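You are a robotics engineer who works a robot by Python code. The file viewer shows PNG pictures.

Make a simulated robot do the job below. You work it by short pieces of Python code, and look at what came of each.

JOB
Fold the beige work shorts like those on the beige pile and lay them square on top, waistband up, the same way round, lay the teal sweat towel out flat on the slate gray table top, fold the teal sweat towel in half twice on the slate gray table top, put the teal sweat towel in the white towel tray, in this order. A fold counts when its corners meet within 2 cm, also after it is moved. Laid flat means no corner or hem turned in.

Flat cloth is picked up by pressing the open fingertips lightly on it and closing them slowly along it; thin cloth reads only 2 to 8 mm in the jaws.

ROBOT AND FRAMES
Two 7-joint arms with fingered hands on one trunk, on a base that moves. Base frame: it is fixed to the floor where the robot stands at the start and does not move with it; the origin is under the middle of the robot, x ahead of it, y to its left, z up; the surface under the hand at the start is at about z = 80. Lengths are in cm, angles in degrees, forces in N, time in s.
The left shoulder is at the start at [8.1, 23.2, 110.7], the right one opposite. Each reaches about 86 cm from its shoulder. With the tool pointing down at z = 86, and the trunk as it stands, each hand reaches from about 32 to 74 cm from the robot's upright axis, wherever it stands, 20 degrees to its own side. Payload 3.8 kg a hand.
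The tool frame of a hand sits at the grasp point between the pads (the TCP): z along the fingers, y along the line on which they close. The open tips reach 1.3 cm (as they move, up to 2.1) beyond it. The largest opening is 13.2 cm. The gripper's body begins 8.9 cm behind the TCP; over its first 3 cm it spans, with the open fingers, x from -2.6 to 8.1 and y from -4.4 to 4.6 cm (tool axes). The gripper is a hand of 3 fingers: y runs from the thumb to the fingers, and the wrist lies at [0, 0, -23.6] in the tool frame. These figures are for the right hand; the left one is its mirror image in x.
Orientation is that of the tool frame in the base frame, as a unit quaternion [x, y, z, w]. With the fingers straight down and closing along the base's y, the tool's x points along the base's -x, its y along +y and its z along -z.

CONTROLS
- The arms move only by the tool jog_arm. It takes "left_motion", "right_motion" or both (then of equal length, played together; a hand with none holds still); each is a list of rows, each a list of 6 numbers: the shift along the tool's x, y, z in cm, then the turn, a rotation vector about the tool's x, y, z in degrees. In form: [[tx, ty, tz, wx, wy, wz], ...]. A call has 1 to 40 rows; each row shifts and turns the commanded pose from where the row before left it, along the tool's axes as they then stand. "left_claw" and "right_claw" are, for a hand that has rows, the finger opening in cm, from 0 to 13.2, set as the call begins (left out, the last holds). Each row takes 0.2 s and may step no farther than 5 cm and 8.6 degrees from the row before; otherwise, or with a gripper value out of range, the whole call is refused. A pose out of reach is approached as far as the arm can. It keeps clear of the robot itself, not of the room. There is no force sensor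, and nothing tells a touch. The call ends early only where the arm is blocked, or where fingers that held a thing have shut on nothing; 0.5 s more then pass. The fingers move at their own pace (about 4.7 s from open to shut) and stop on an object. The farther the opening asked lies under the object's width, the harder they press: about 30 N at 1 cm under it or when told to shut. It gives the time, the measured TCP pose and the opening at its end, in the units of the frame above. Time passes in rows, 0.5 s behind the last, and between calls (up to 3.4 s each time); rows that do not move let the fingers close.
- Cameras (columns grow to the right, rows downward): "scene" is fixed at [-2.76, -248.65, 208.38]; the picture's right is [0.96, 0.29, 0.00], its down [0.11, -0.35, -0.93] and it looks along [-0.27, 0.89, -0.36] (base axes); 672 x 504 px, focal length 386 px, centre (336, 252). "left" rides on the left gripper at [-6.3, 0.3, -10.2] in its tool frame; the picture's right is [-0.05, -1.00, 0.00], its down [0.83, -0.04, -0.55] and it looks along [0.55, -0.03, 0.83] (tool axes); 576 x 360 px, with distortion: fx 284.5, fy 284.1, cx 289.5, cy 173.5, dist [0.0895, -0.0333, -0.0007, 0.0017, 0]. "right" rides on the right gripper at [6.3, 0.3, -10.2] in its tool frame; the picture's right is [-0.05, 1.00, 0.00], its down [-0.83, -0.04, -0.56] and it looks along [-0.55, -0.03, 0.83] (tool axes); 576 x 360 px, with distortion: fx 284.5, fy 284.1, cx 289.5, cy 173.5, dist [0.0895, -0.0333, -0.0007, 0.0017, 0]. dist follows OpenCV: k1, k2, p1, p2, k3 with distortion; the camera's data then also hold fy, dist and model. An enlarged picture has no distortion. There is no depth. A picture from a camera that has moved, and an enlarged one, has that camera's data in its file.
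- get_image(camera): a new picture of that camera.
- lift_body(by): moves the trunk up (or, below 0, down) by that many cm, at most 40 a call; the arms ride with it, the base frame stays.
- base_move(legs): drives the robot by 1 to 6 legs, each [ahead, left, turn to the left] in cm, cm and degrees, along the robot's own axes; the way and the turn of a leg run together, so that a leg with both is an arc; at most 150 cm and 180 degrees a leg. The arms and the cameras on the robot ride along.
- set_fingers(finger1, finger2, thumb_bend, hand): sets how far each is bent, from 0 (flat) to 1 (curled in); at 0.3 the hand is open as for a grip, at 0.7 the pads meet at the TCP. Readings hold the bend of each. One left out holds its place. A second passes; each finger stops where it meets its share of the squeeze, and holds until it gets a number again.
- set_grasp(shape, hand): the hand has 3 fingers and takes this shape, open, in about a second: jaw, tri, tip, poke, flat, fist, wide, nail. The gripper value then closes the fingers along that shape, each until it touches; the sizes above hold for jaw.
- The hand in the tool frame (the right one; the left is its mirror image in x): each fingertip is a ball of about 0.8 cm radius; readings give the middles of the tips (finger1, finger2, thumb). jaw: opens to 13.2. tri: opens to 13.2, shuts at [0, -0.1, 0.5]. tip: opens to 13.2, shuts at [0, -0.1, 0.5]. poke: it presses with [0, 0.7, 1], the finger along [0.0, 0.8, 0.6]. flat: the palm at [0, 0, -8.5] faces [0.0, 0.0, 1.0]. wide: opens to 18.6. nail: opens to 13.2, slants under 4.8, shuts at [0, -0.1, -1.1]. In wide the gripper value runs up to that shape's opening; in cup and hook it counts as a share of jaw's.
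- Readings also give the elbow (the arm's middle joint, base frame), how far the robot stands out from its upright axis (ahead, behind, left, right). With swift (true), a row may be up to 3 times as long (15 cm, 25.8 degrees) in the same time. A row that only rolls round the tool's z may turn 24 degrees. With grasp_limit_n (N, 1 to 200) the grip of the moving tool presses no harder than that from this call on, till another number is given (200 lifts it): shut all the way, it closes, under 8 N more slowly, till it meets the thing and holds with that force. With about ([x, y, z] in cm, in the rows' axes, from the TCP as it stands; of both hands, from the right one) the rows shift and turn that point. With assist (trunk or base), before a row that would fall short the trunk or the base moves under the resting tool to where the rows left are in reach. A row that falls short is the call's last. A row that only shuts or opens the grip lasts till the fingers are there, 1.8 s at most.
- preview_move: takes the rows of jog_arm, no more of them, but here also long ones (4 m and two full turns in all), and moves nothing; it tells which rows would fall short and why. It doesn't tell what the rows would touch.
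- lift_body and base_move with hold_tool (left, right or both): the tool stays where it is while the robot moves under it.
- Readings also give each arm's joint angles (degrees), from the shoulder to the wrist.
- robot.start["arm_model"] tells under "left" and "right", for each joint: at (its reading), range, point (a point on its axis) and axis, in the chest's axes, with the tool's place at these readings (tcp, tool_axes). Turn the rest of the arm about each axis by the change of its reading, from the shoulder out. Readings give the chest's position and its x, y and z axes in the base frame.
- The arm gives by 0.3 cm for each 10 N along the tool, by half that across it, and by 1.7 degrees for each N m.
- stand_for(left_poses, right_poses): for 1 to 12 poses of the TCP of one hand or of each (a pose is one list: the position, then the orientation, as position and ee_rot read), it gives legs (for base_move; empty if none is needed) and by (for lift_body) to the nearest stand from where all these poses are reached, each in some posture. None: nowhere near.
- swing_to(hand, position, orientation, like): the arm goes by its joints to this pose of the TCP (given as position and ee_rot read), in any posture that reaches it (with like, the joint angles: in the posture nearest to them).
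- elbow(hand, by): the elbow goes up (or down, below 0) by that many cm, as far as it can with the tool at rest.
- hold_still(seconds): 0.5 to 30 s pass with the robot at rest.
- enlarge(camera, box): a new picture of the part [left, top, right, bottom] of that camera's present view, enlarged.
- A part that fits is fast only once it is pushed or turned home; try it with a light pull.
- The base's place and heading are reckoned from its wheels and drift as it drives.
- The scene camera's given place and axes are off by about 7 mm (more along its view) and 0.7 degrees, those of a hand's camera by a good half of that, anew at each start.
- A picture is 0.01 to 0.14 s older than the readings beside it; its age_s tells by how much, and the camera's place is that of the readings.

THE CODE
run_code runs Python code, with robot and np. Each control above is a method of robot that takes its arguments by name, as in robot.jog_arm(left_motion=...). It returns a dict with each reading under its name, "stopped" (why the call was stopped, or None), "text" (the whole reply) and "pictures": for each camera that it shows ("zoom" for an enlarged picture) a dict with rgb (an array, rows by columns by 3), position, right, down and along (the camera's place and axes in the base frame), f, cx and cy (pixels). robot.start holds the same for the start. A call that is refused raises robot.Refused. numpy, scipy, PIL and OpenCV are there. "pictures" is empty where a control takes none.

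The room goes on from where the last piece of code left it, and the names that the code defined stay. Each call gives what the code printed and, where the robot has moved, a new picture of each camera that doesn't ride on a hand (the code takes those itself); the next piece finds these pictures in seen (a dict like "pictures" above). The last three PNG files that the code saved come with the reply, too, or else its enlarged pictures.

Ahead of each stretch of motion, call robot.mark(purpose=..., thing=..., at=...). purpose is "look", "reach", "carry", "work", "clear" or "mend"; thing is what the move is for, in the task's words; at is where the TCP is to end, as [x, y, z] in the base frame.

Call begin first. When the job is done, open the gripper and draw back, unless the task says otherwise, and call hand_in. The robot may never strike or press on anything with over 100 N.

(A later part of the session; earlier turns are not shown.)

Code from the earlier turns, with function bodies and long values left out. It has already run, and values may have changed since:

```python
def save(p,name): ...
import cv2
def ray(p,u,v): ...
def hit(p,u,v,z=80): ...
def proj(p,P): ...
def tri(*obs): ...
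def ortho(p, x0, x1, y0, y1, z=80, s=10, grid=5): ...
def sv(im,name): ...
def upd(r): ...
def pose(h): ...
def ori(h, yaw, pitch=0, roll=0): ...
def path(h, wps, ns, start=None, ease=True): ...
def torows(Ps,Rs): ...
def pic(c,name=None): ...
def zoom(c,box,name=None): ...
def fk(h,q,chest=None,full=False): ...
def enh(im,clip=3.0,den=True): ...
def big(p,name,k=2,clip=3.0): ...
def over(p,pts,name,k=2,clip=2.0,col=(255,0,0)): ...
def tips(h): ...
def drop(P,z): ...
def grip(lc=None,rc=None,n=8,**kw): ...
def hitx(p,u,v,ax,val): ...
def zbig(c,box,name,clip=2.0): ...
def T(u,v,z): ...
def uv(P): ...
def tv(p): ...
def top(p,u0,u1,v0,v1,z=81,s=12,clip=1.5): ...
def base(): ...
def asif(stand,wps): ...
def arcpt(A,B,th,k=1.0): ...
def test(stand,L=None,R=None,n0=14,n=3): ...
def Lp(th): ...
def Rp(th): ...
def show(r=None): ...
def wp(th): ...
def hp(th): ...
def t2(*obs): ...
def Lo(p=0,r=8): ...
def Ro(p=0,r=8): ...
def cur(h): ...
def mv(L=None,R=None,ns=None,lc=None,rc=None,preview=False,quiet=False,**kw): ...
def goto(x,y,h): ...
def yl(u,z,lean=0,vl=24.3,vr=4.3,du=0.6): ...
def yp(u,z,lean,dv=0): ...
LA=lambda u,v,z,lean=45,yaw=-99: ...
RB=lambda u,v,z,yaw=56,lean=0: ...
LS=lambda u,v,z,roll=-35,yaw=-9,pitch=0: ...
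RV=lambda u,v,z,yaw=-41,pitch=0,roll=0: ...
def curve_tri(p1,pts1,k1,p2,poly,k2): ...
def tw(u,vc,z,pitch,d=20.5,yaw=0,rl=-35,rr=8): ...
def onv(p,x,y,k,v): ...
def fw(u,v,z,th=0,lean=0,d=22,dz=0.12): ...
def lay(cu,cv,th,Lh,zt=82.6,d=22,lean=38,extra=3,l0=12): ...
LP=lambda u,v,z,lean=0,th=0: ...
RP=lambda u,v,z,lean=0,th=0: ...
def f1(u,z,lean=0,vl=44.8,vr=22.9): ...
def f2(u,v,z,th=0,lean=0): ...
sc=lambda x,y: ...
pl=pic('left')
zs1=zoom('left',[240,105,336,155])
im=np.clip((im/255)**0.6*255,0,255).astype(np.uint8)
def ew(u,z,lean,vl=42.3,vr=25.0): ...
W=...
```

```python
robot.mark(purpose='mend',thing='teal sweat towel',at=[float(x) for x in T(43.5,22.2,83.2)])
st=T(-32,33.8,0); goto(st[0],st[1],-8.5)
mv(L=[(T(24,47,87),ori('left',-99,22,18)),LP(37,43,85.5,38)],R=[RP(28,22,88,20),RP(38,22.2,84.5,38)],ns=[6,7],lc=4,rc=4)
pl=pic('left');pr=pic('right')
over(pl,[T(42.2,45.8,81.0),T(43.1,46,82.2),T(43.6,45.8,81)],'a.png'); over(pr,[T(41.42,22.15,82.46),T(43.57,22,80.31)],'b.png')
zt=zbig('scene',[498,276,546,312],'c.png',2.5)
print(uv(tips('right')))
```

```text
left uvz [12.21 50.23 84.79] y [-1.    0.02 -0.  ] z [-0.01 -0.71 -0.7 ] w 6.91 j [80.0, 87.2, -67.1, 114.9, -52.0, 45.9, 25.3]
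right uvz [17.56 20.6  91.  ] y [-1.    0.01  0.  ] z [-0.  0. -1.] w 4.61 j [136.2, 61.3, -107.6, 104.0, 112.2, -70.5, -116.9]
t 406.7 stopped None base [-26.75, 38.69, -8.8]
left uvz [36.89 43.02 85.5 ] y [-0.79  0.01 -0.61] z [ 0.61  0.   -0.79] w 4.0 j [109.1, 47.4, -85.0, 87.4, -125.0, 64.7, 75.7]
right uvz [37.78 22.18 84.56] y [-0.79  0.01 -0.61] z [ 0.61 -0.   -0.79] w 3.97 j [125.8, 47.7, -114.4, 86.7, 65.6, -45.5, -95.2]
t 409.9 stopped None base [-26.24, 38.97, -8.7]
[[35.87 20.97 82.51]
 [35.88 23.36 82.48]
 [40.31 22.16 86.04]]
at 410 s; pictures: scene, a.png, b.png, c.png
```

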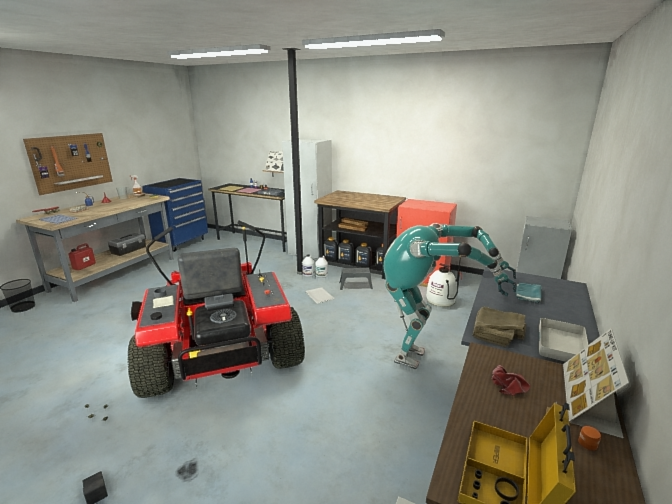

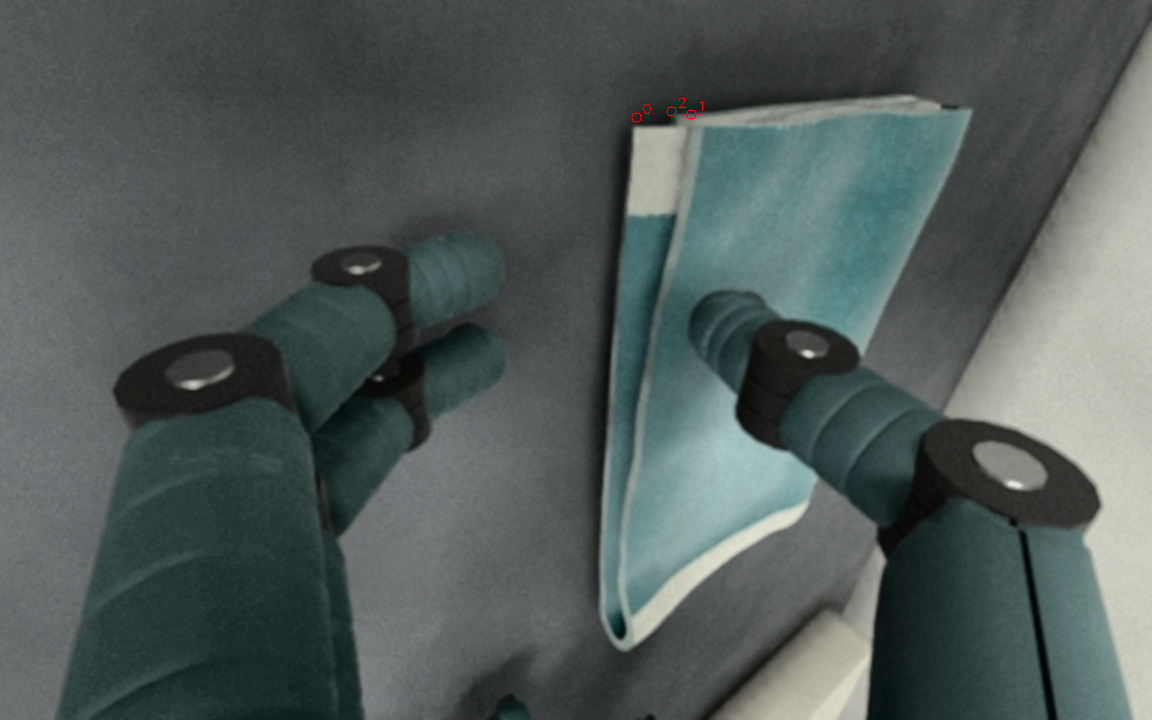

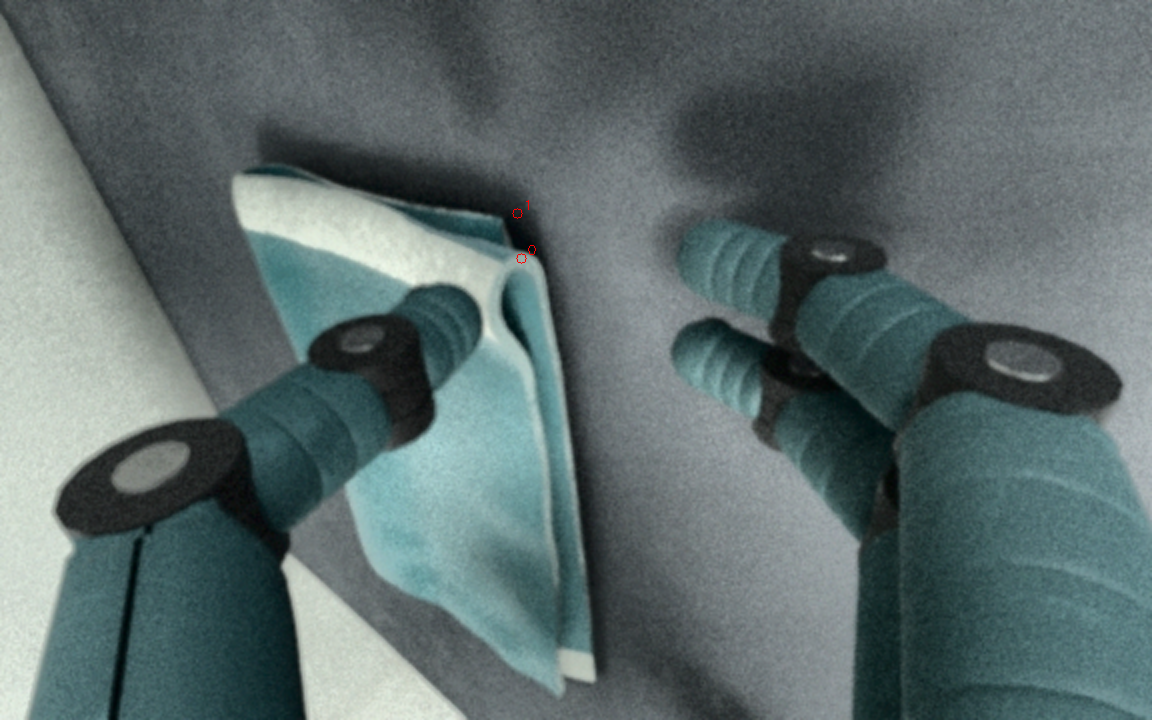

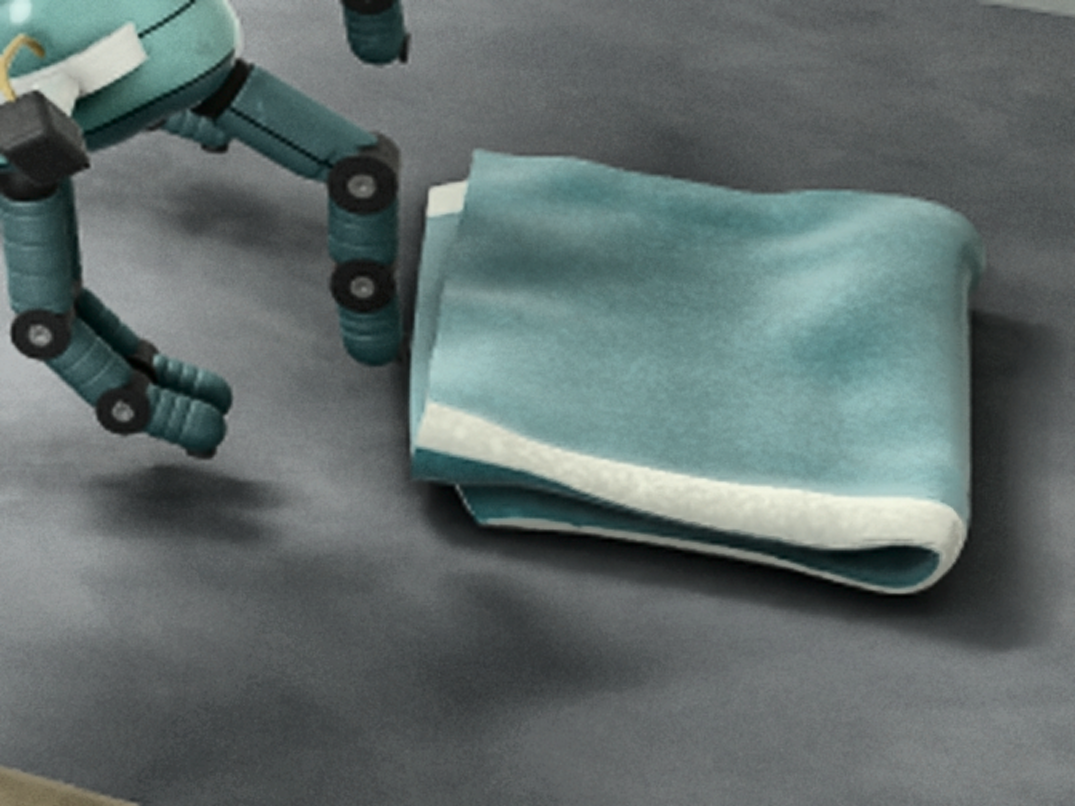

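```python
tp=tips('right'); pp=(proj(zt,tp)+.5)*1.6
obs=np.array([[199,428],[208,394],[370,340]]); off=(obs-pp).mean(0); print(obs-pp)
print('apex',t2(sc(417,446),(pr,510,270,2)),'under',t2(sc(413,478),(pr,542,275,2)),'lower apex',t2(sc(478,523),(pr,500,217,2)))
mv(R=[RP(41.5,22.0,83.05,38),RP(44.5,22.0,83.05,38),RP(44.9,22.3,84.4,38)],ns=[3,4,3])
pr=pic('right'); over(pr,[],'b.png')
zt=zbig('scene',[498,276,546,312],'c.png',2.5)
```

```text
[[ 86.8  -14.8 ]
 [ 90.28 -17.85]
 [ 82.7  -14.13]]
apex (array([42.07, 22.76, 82.35]), [0.03, 0.03]) under (array([42.16, 23.53, 80.92]), [0.01, 0.01]) lower apex (array([44.16, 22.21, 80.45]), [0.02, 0.02])
left uvz [36.89 43.01 85.51] y [-0.79  0.01 -0.61] z [ 0.61  0.   -0.79] w 4.0 j [109.2, 47.4, -84.9, 87.4, -124.9, 64.8, 75.7]
right uvz [44.67 22.29 84.48] y [-0.79  0.01 -0.61] z [ 0.61  0.   -0.79] w 3.97 j [121.4, 39.6, -111.7, 63.8, 79.1, -41.8, -114.7]
t 412.1 stopped None base [-26.23, 38.96, -8.7]
at 412 s; pictures: scene, b.png, c.png
```

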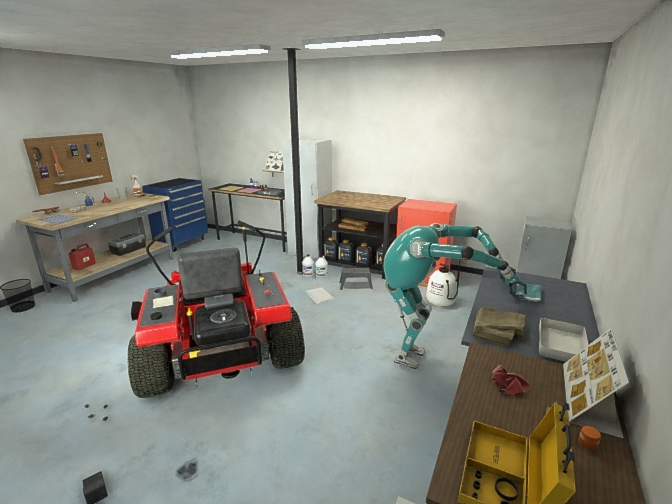

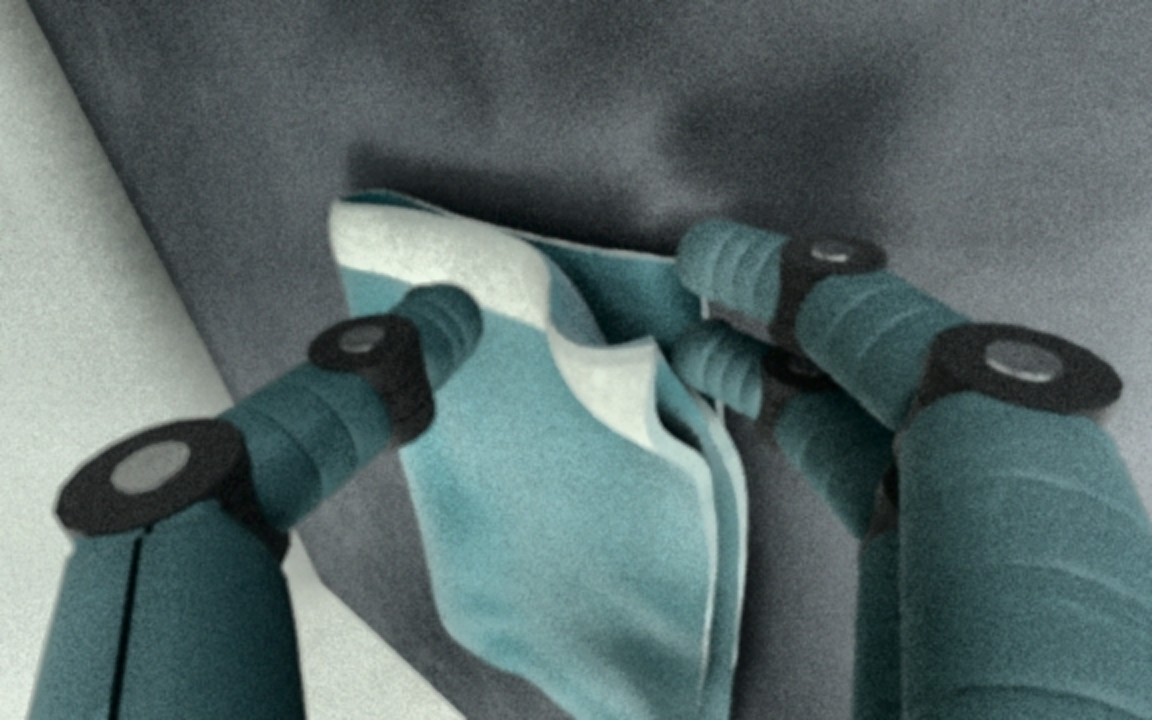

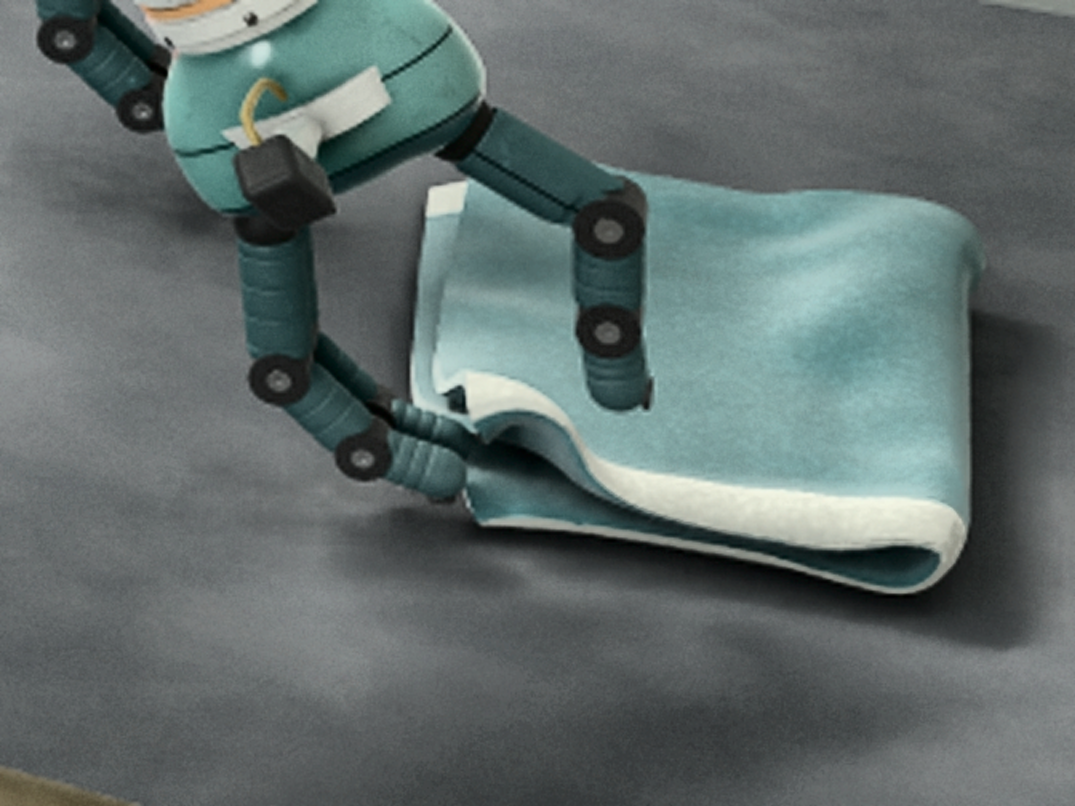

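```python
mv(R=[RP(45.0,24.0,84.4,38),RP(46.2,25.3,84.35,38)],ns=[3,3])
pr=pic('right'); over(pr,[],'b.png')
zt=zbig('scene',[498,276,546,312],'c.png',2.5)
```

```text
left uvz [36.89 43.01 85.51] y [-0.79  0.01 -0.61] z [ 0.61  0.   -0.79] w 4.0 j [109.2, 47.4, -84.9, 87.4, -124.9, 64.8, 75.7]
right uvz [46.12 25.27 84.48] y [-0.79  0.   -0.61] z [ 0.61 -0.   -0.79] w 3.97 j [119.8, 33.3, -109.0, 54.4, 82.2, -43.6, -119.5]
t 414.4 stopped None base [-26.24, 38.96, -8.7]
at 414 s; pictures: scene, b.png, c.png
```

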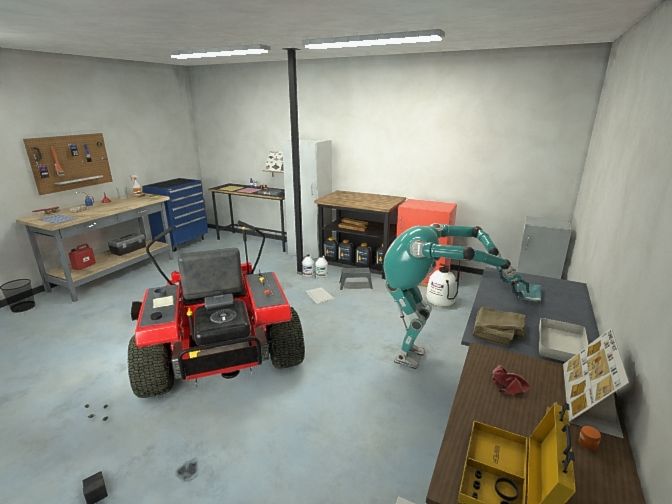

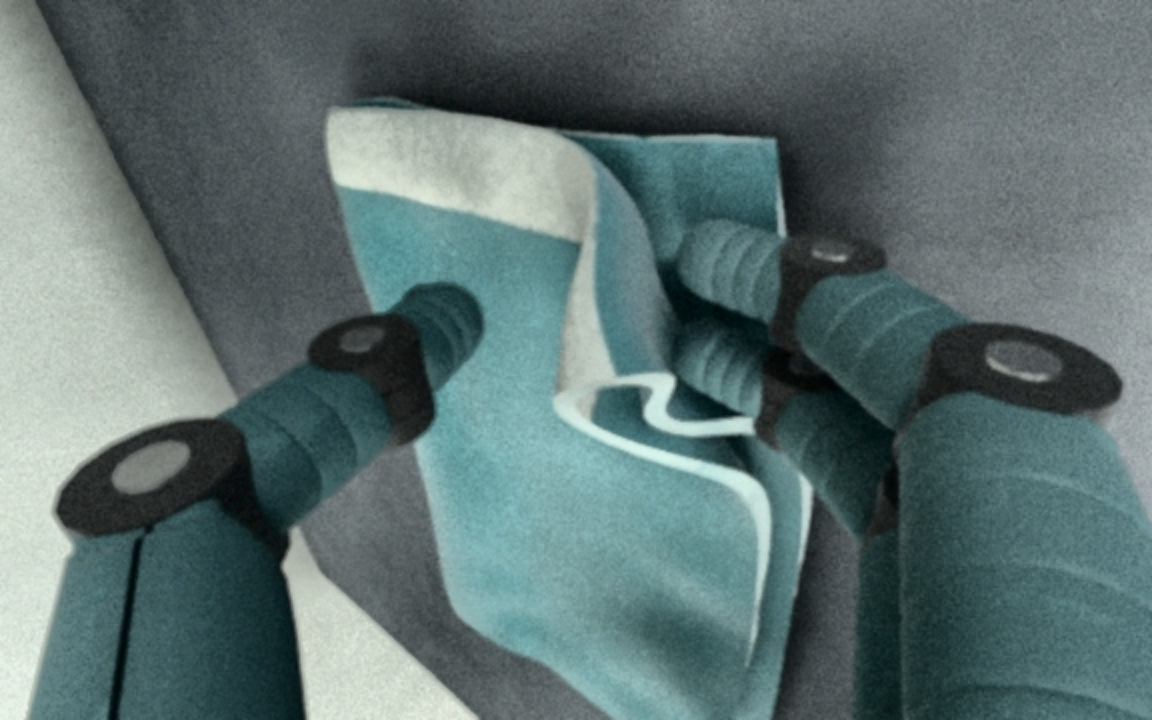

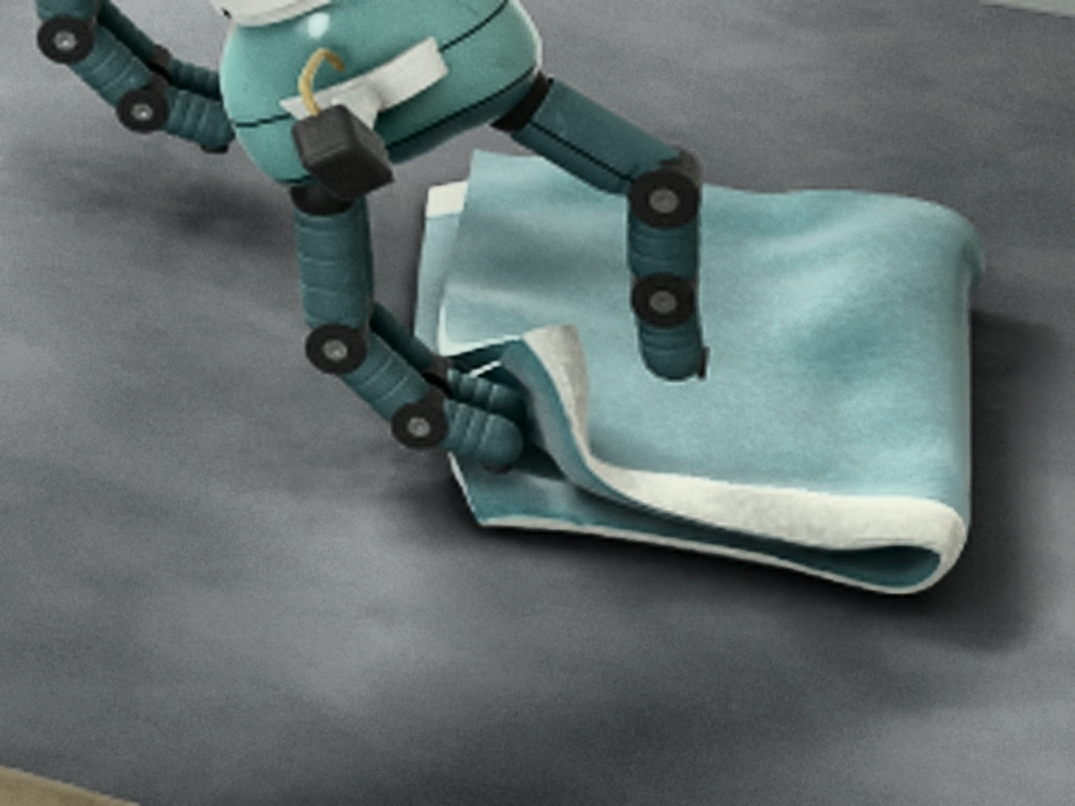

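```python
mv(R=[RP(45.1,25.4,83.8,38),RP(45.1,25.4,83.8,38)],ns=[6,4],rc=0,quiet=True)
pr=pic('right'); over(pr,[],'a.png')
mv(R=[RP(46,25.2,89,38)],ns=[5])
pl=pic('left'); over(pl,[],'b.png')
zt=zbig('scene',[498,270,546,306],'c.png',2.5)
```

```text
left uvz [36.9  42.98 85.59] y [-0.79  0.01 -0.61] z [ 0.61  0.   -0.79] w 4.0 j [109.1, 47.3, -84.9, 87.3, -124.9, 64.7, 75.6]
right uvz [45.86 25.17 88.95] y [-0.79  0.   -0.61] z [ 0.61 -0.   -0.79] w 0.0 j [124.0, 35.8, -108.6, 57.2, 85.0, -46.5, -121.4]
t 418.9 stopped None base [-26.24, 38.96, -8.7]
at 419 s; pictures: scene, a.png, b.png, c.png
```

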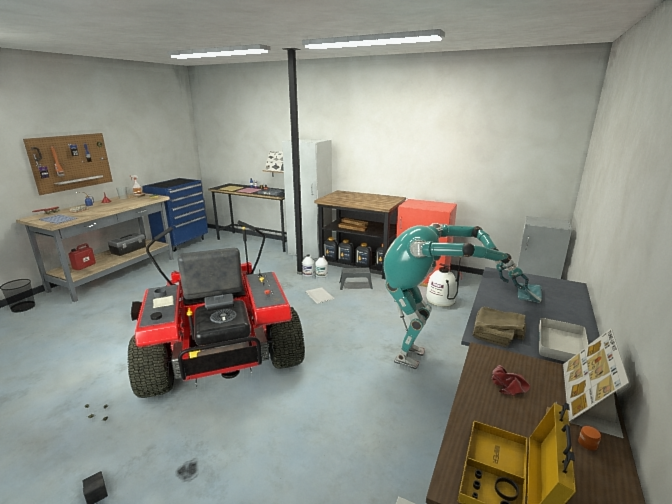

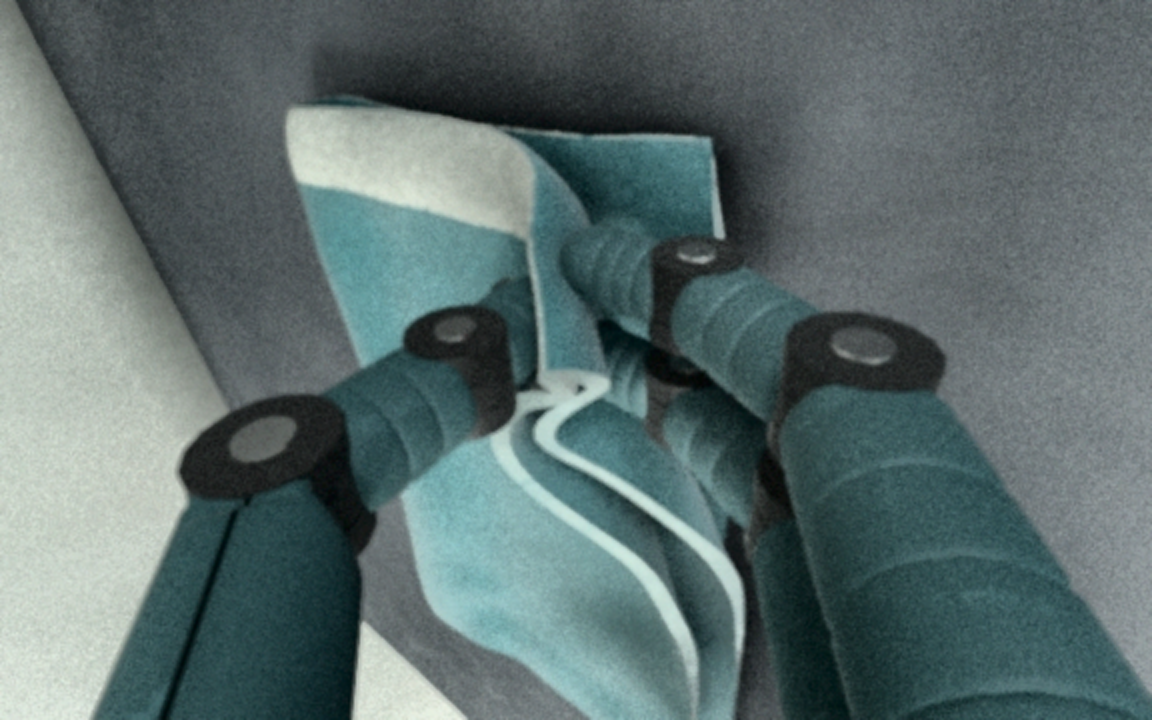

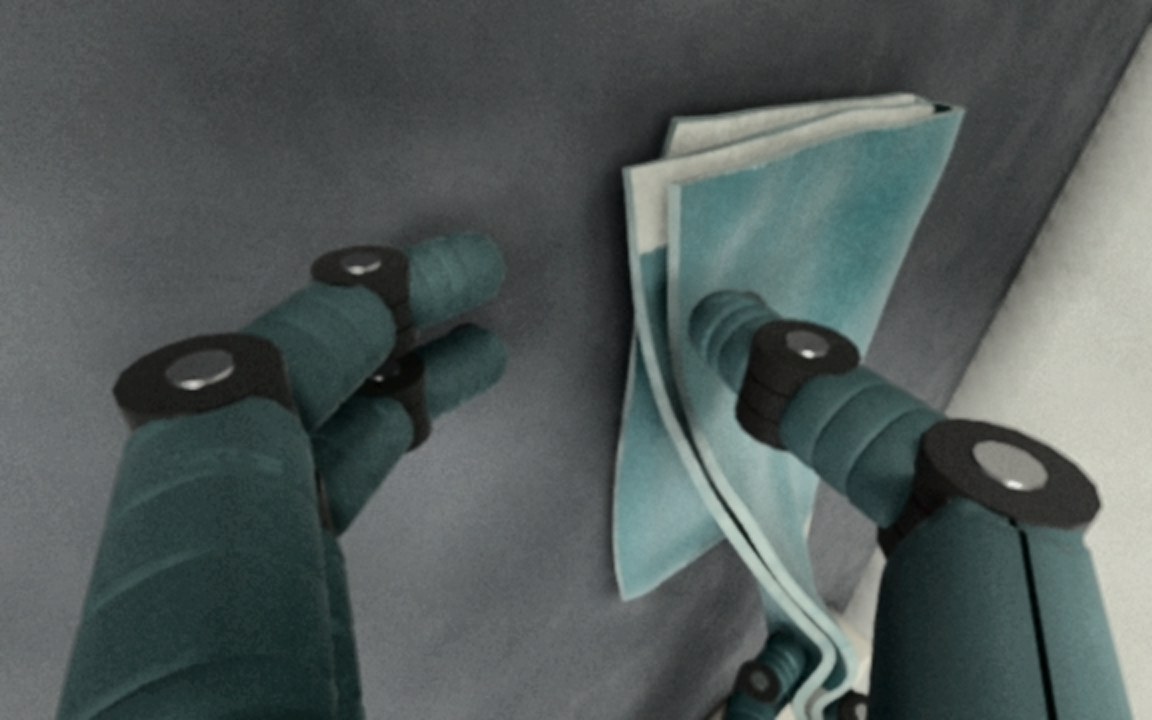

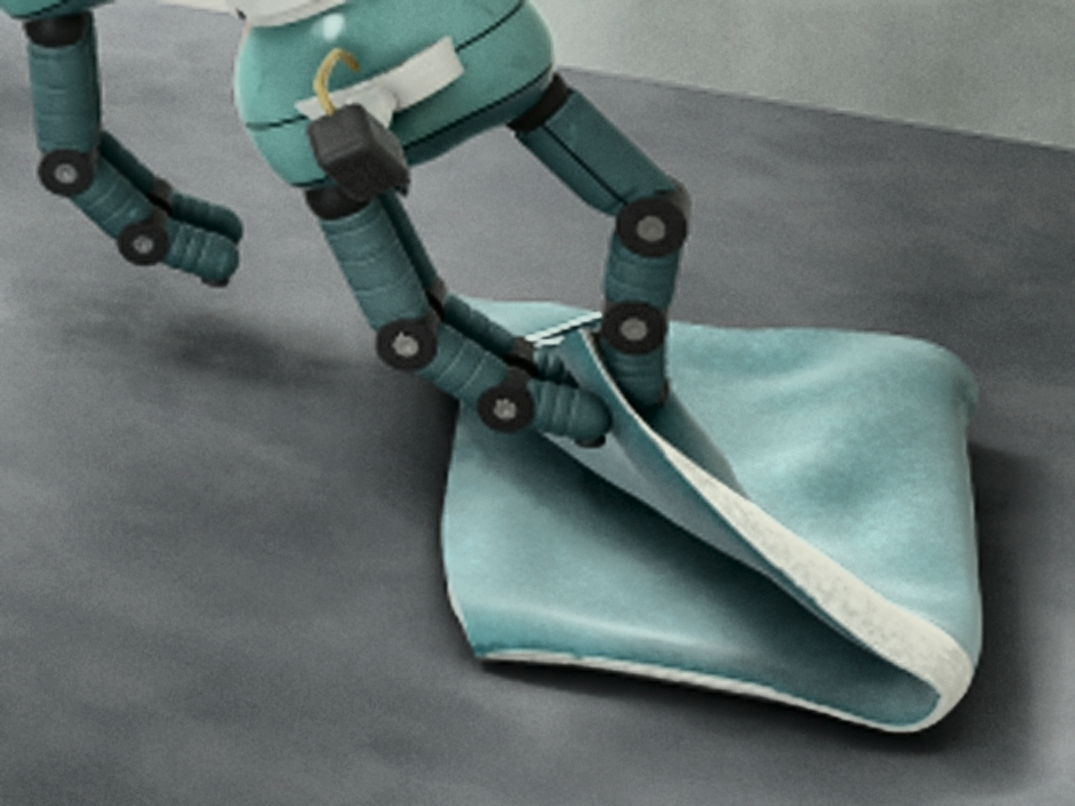

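```python
pr=pic('right'); over(pr,[],'a.png')
for x,y in[(625,168),(632,250),(640,320),(655,390),(680,445),(705,490)]:
    print((x,y),[tuple(np.round(uv(hit(pl,x/2,y/2,z)),1)) for z in (81,82,83,84)])
for x,y in[(675,118),(640,315),(628,400),(615,520)]: print('L2',uv(hit(pl,x/2,y/2,80.9)))
print('L4',uv(hit(pl,672/2,185/2,82)))
```

```text
(625, 168) [(np.float64(42.1), np.float64(44.4), np.float64(81.0)), (np.float64(41.1), np.float64(44.8), np.float64(82.0)), (np.float64(40.2), np.float64(45.2), np.float64(83.0)), (np.float64(39.3), np.float64(45.6), np.float64(84.0))]
(632, 250) [(np.float64(42.7), np.float64(41.6), np.float64(81.0)), (np.float64(41.7), np.float64(42.2), np.float64(82.0)), (np.float64(40.7), np.float64(42.9), np.float64(83.0)), (np.float64(39.8), np.float64(43.5), np.float64(84.0))]
(640, 320) [(np.float64(43.5), np.float64(38.7), np.float64(81.0)), (np.float64(42.5), np.float64(39.5), np.float64(82.0)), (np.float64(41.4), np.float64(40.4), np.float64(83.0)), (np.float64(40.4), np.float64(41.3), np.float64(84.0))]
(655, 390) [(np.float64(44.9), np.float64(34.8), np.float64(81.0)), (np.float64(43.8), np.float64(36.0), np.float64(82.0)), (np.float64(42.6), np.float64(37.2), np.float64(83.0)), (np.float64(41.4), np.float64(38.3), np.float64(84.0))]
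(680, 445) [(np.float64(47.3), np.float64(30.4), np.float64(81.0)), (np.float64(46.0), np.float64(31.9), np.float64(82.0)), (np.float64(44.6), np.float64(33.5), np.float64(83.0)), (np.float64(43.2), np.float64(35.0), np.float64(84.0))]
(705, 490) [(np.float64(50.3), np.float64(25.4), np.float64(81.0)), (np.float64(48.7), np.float64(27.4), np.float64(82.0)), (np.float64(47.1), np.float64(29.3), np.float64(83.0)), (np.float64(45.5), np.float64(31.2), np.float64(84.0))]
L2 [44.01 45.51 80.9 ]
L2 [43.6  38.82 80.9 ]
L2 [43.52 34.87 80.9 ]
L2 [43.6  27.58 80.9 ]
L4 [43.09 43.98 82.  ]
at 419 s; pictures: a.png
```

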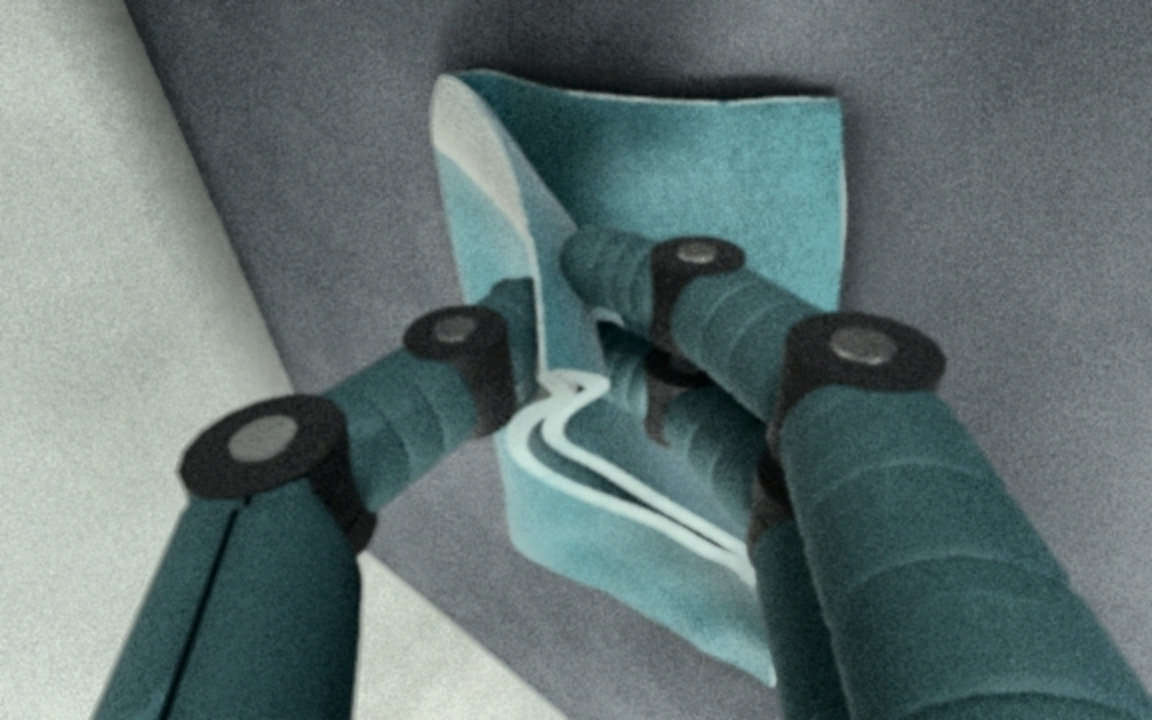

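```python
LQ=lambda u,v,z,lean=38,pitch=0:(T(u,v,z),ori('left',-99,pitch,lean))
mv(L=[LQ(41,37.5,84.1,38,14),LQ(45.6,37.2,84.1,38,14),LQ(46.4,40.6,84.7,38,4)],R=[RP(46.3,25.2,89.7,38),RP(46.6,25.2,90,38),RP(46.3,25.2,89,38)],ns=[5,4,5])
pl=pic('left'); over(pl,[],'b.png')
zt=zbig('scene',[498,270,546,306],'c.png',2.5)
```

```text
left uvz [46.31 40.6  84.76] y [-0.79 -0.04 -0.61] z [ 0.62 -0.05 -0.79] w 4.0 j [108.9, 32.3, -82.2, 52.1, -114.8, 53.1, 55.8]
right uvz [46.21 25.17 88.97] y [-0.79  0.   -0.61] z [ 0.61 -0.   -0.79] w 0.0 j [123.5, 35.3, -107.8, 55.6, 85.3, -46.8, -122.6]
t 422.3 stopped None base [-26.24, 38.96, -8.7]
at 422 s; pictures: scene, b.png, c.png
```

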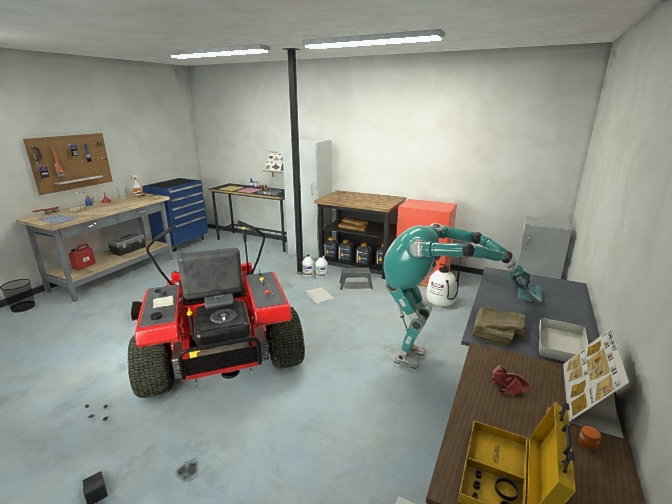

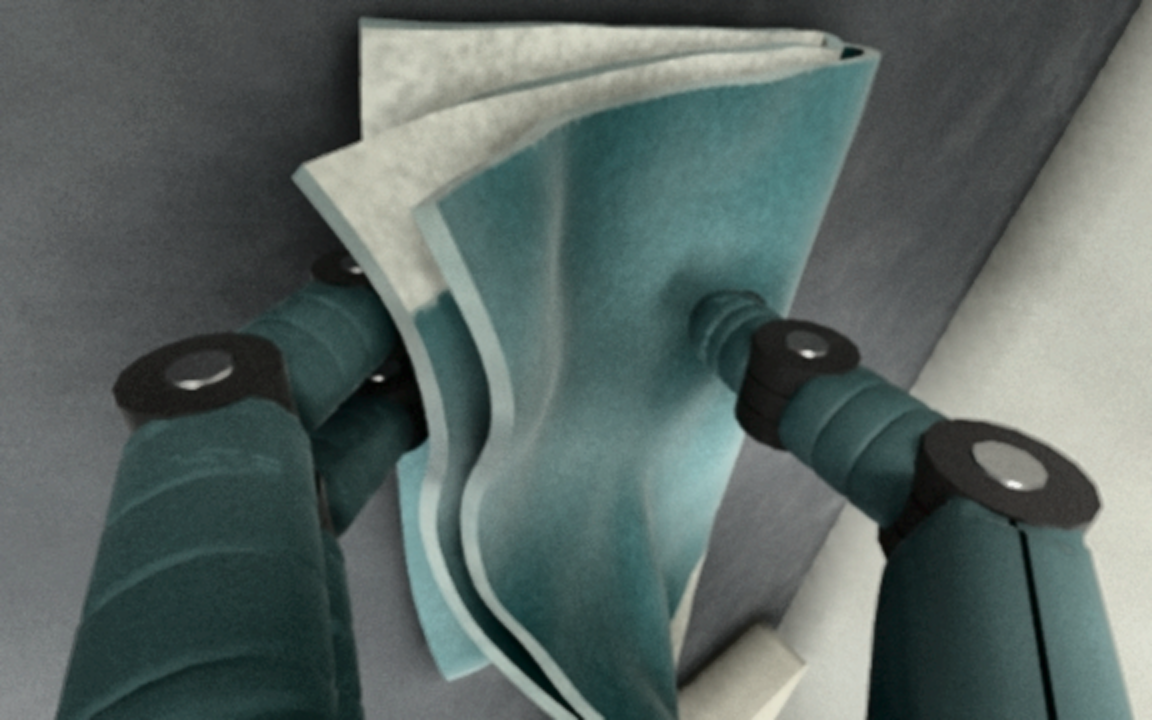

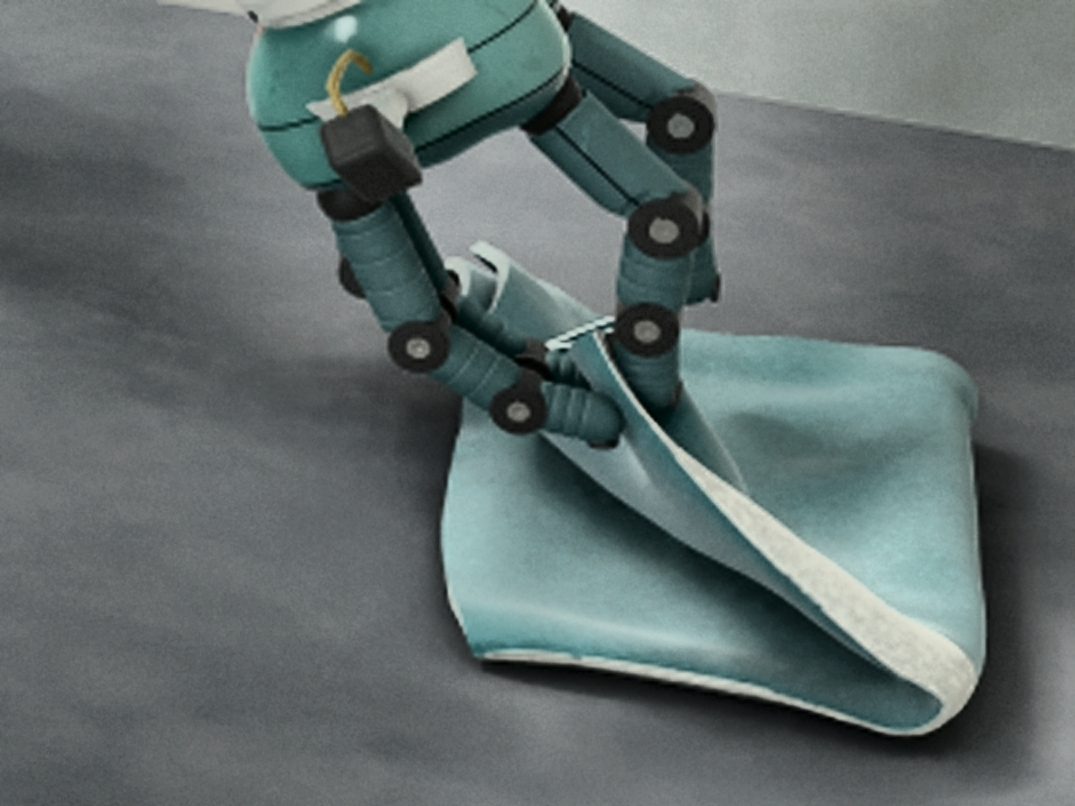

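```python
mv(L=[LQ(46.4,41.0,83.9,30,2),LQ(45.4,41.0,83.5,30,0),LQ(45.4,41.0,83.5,30,0)],ns=[3,4,3],lc=0)
pl=pic('left'); over(pl,[],'b.png')
zt=zbig('scene',[498,270,546,306],'c.png',2.5)
```

```text
left uvz [45.29 41.04 83.53] y [-0.87  0.   -0.5 ] z [ 0.5  -0.   -0.87] w 0.0 j [109.9, 27.3, -80.9, 41.6, -107.1, 59.8, 44.3]
right uvz [46.21 25.19 88.99] y [-0.79  0.   -0.61] z [ 0.61 -0.   -0.79] w 0.0 j [123.5, 35.2, -107.8, 55.6, 85.3, -46.8, -122.7]
t 424.8 stopped None base [-26.23, 38.96, -8.7]
at 425 s; pictures: scene, b.png, c.png
```

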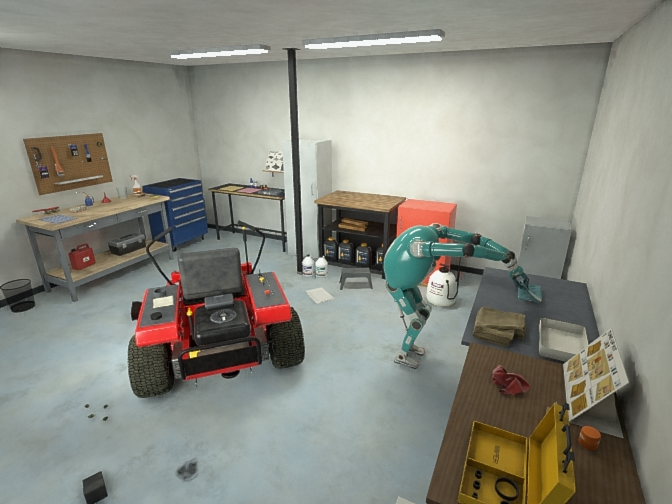

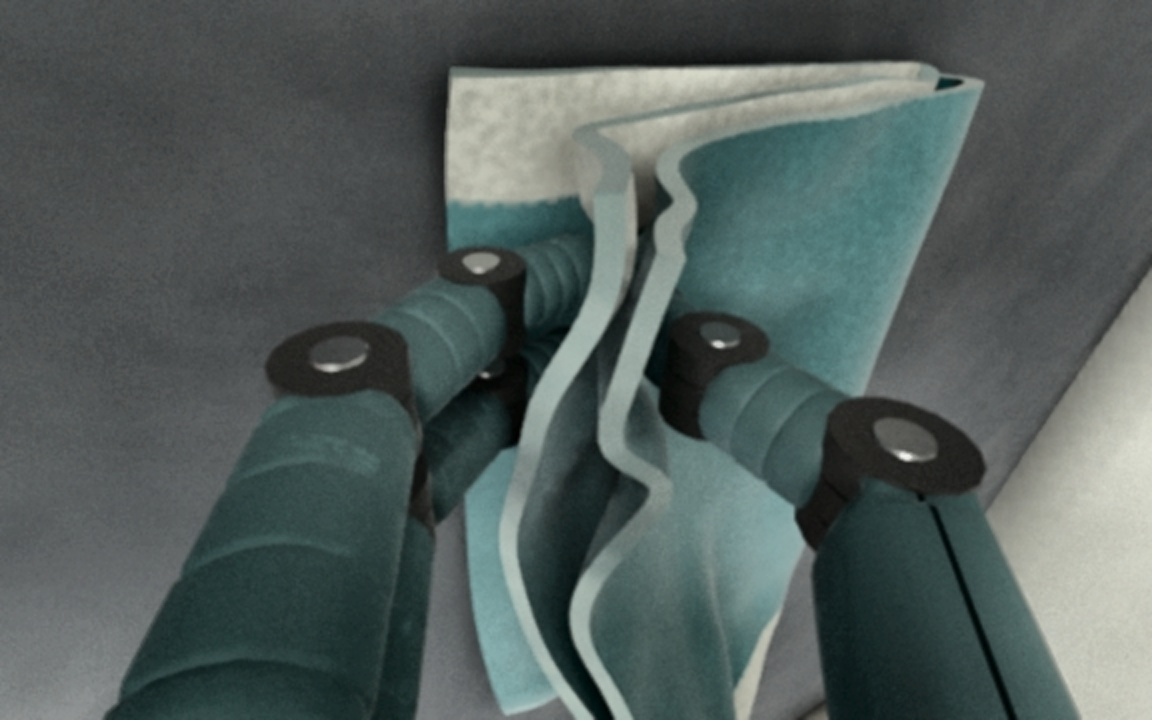

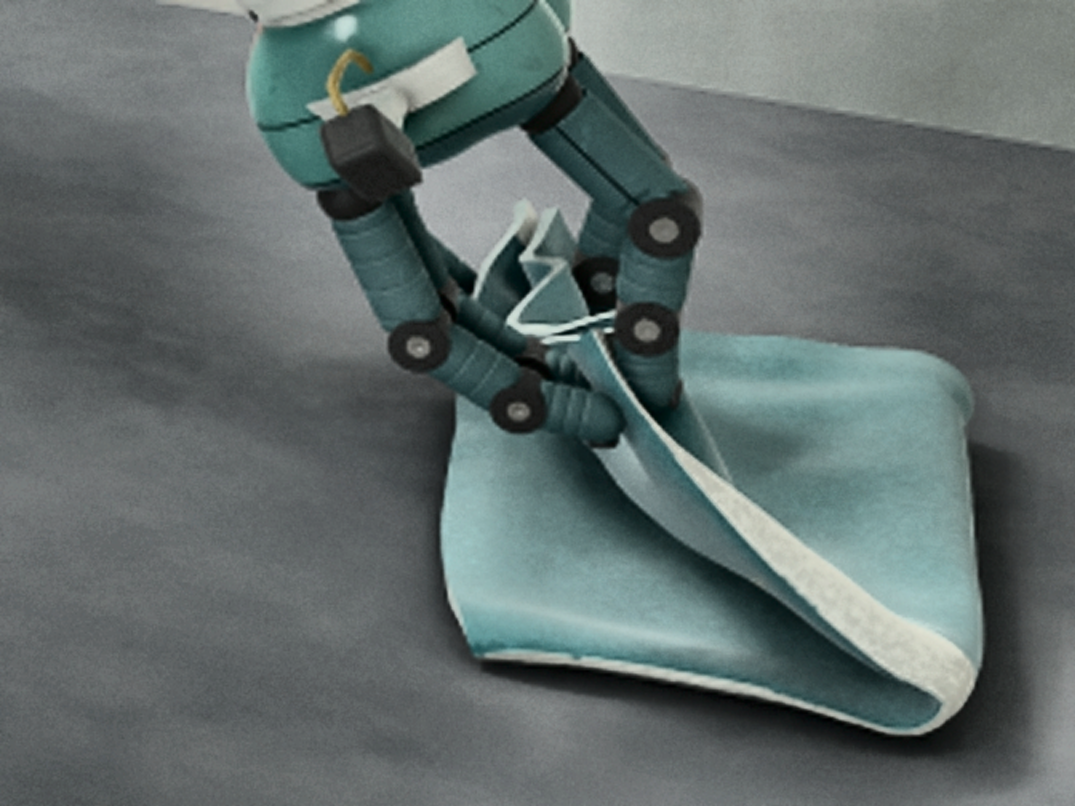

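```python
def ew(u,z,lean,vl=43.2,vr=23.7,dd=1.3):
    l=np.radians(lean)
    return LP(u+dd*np.sin(l)/2,vl,z-dd*np.cos(l)/2+0.1,lean),RP(u-dd*np.sin(l)/2,vr,z+dd*np.cos(l)/2,lean)
W=[ew(44.5,90,33,42.5,24.2),ew(36,101,22),ew(18,110,5)]
mv(L=[w[0] for w in W],R=[w[1] for w in W],ns=[5,6,9])
pl=pic('left');pr=pic('right')
over(pl,[],'a.png'); over(pr,[],'b.png')
zt=zbig('scene',[462,240,542,305],'c.png',2.0)
```

```text
left uvz [ 17.88  42.91 109.64] y [-1.    0.01 -0.09] z [ 0.09 -0.   -1.  ] w 0.0 j [133.9, 55.2, -71.7, 90.0, -70.6, 103.1, 67.5]
right uvz [ 17.75  23.9  110.82] y [-1.    0.   -0.09] z [ 0.09  0.01 -1.  ] w 0.0 j [151.2, 58.9, -96.8, 90.2, 122.2, -91.0, -120.1]
t 429.4 stopped None base [-26.24, 38.96, -8.7]
at 430 s; pictures: scene, a.png, b.png, c.png
```

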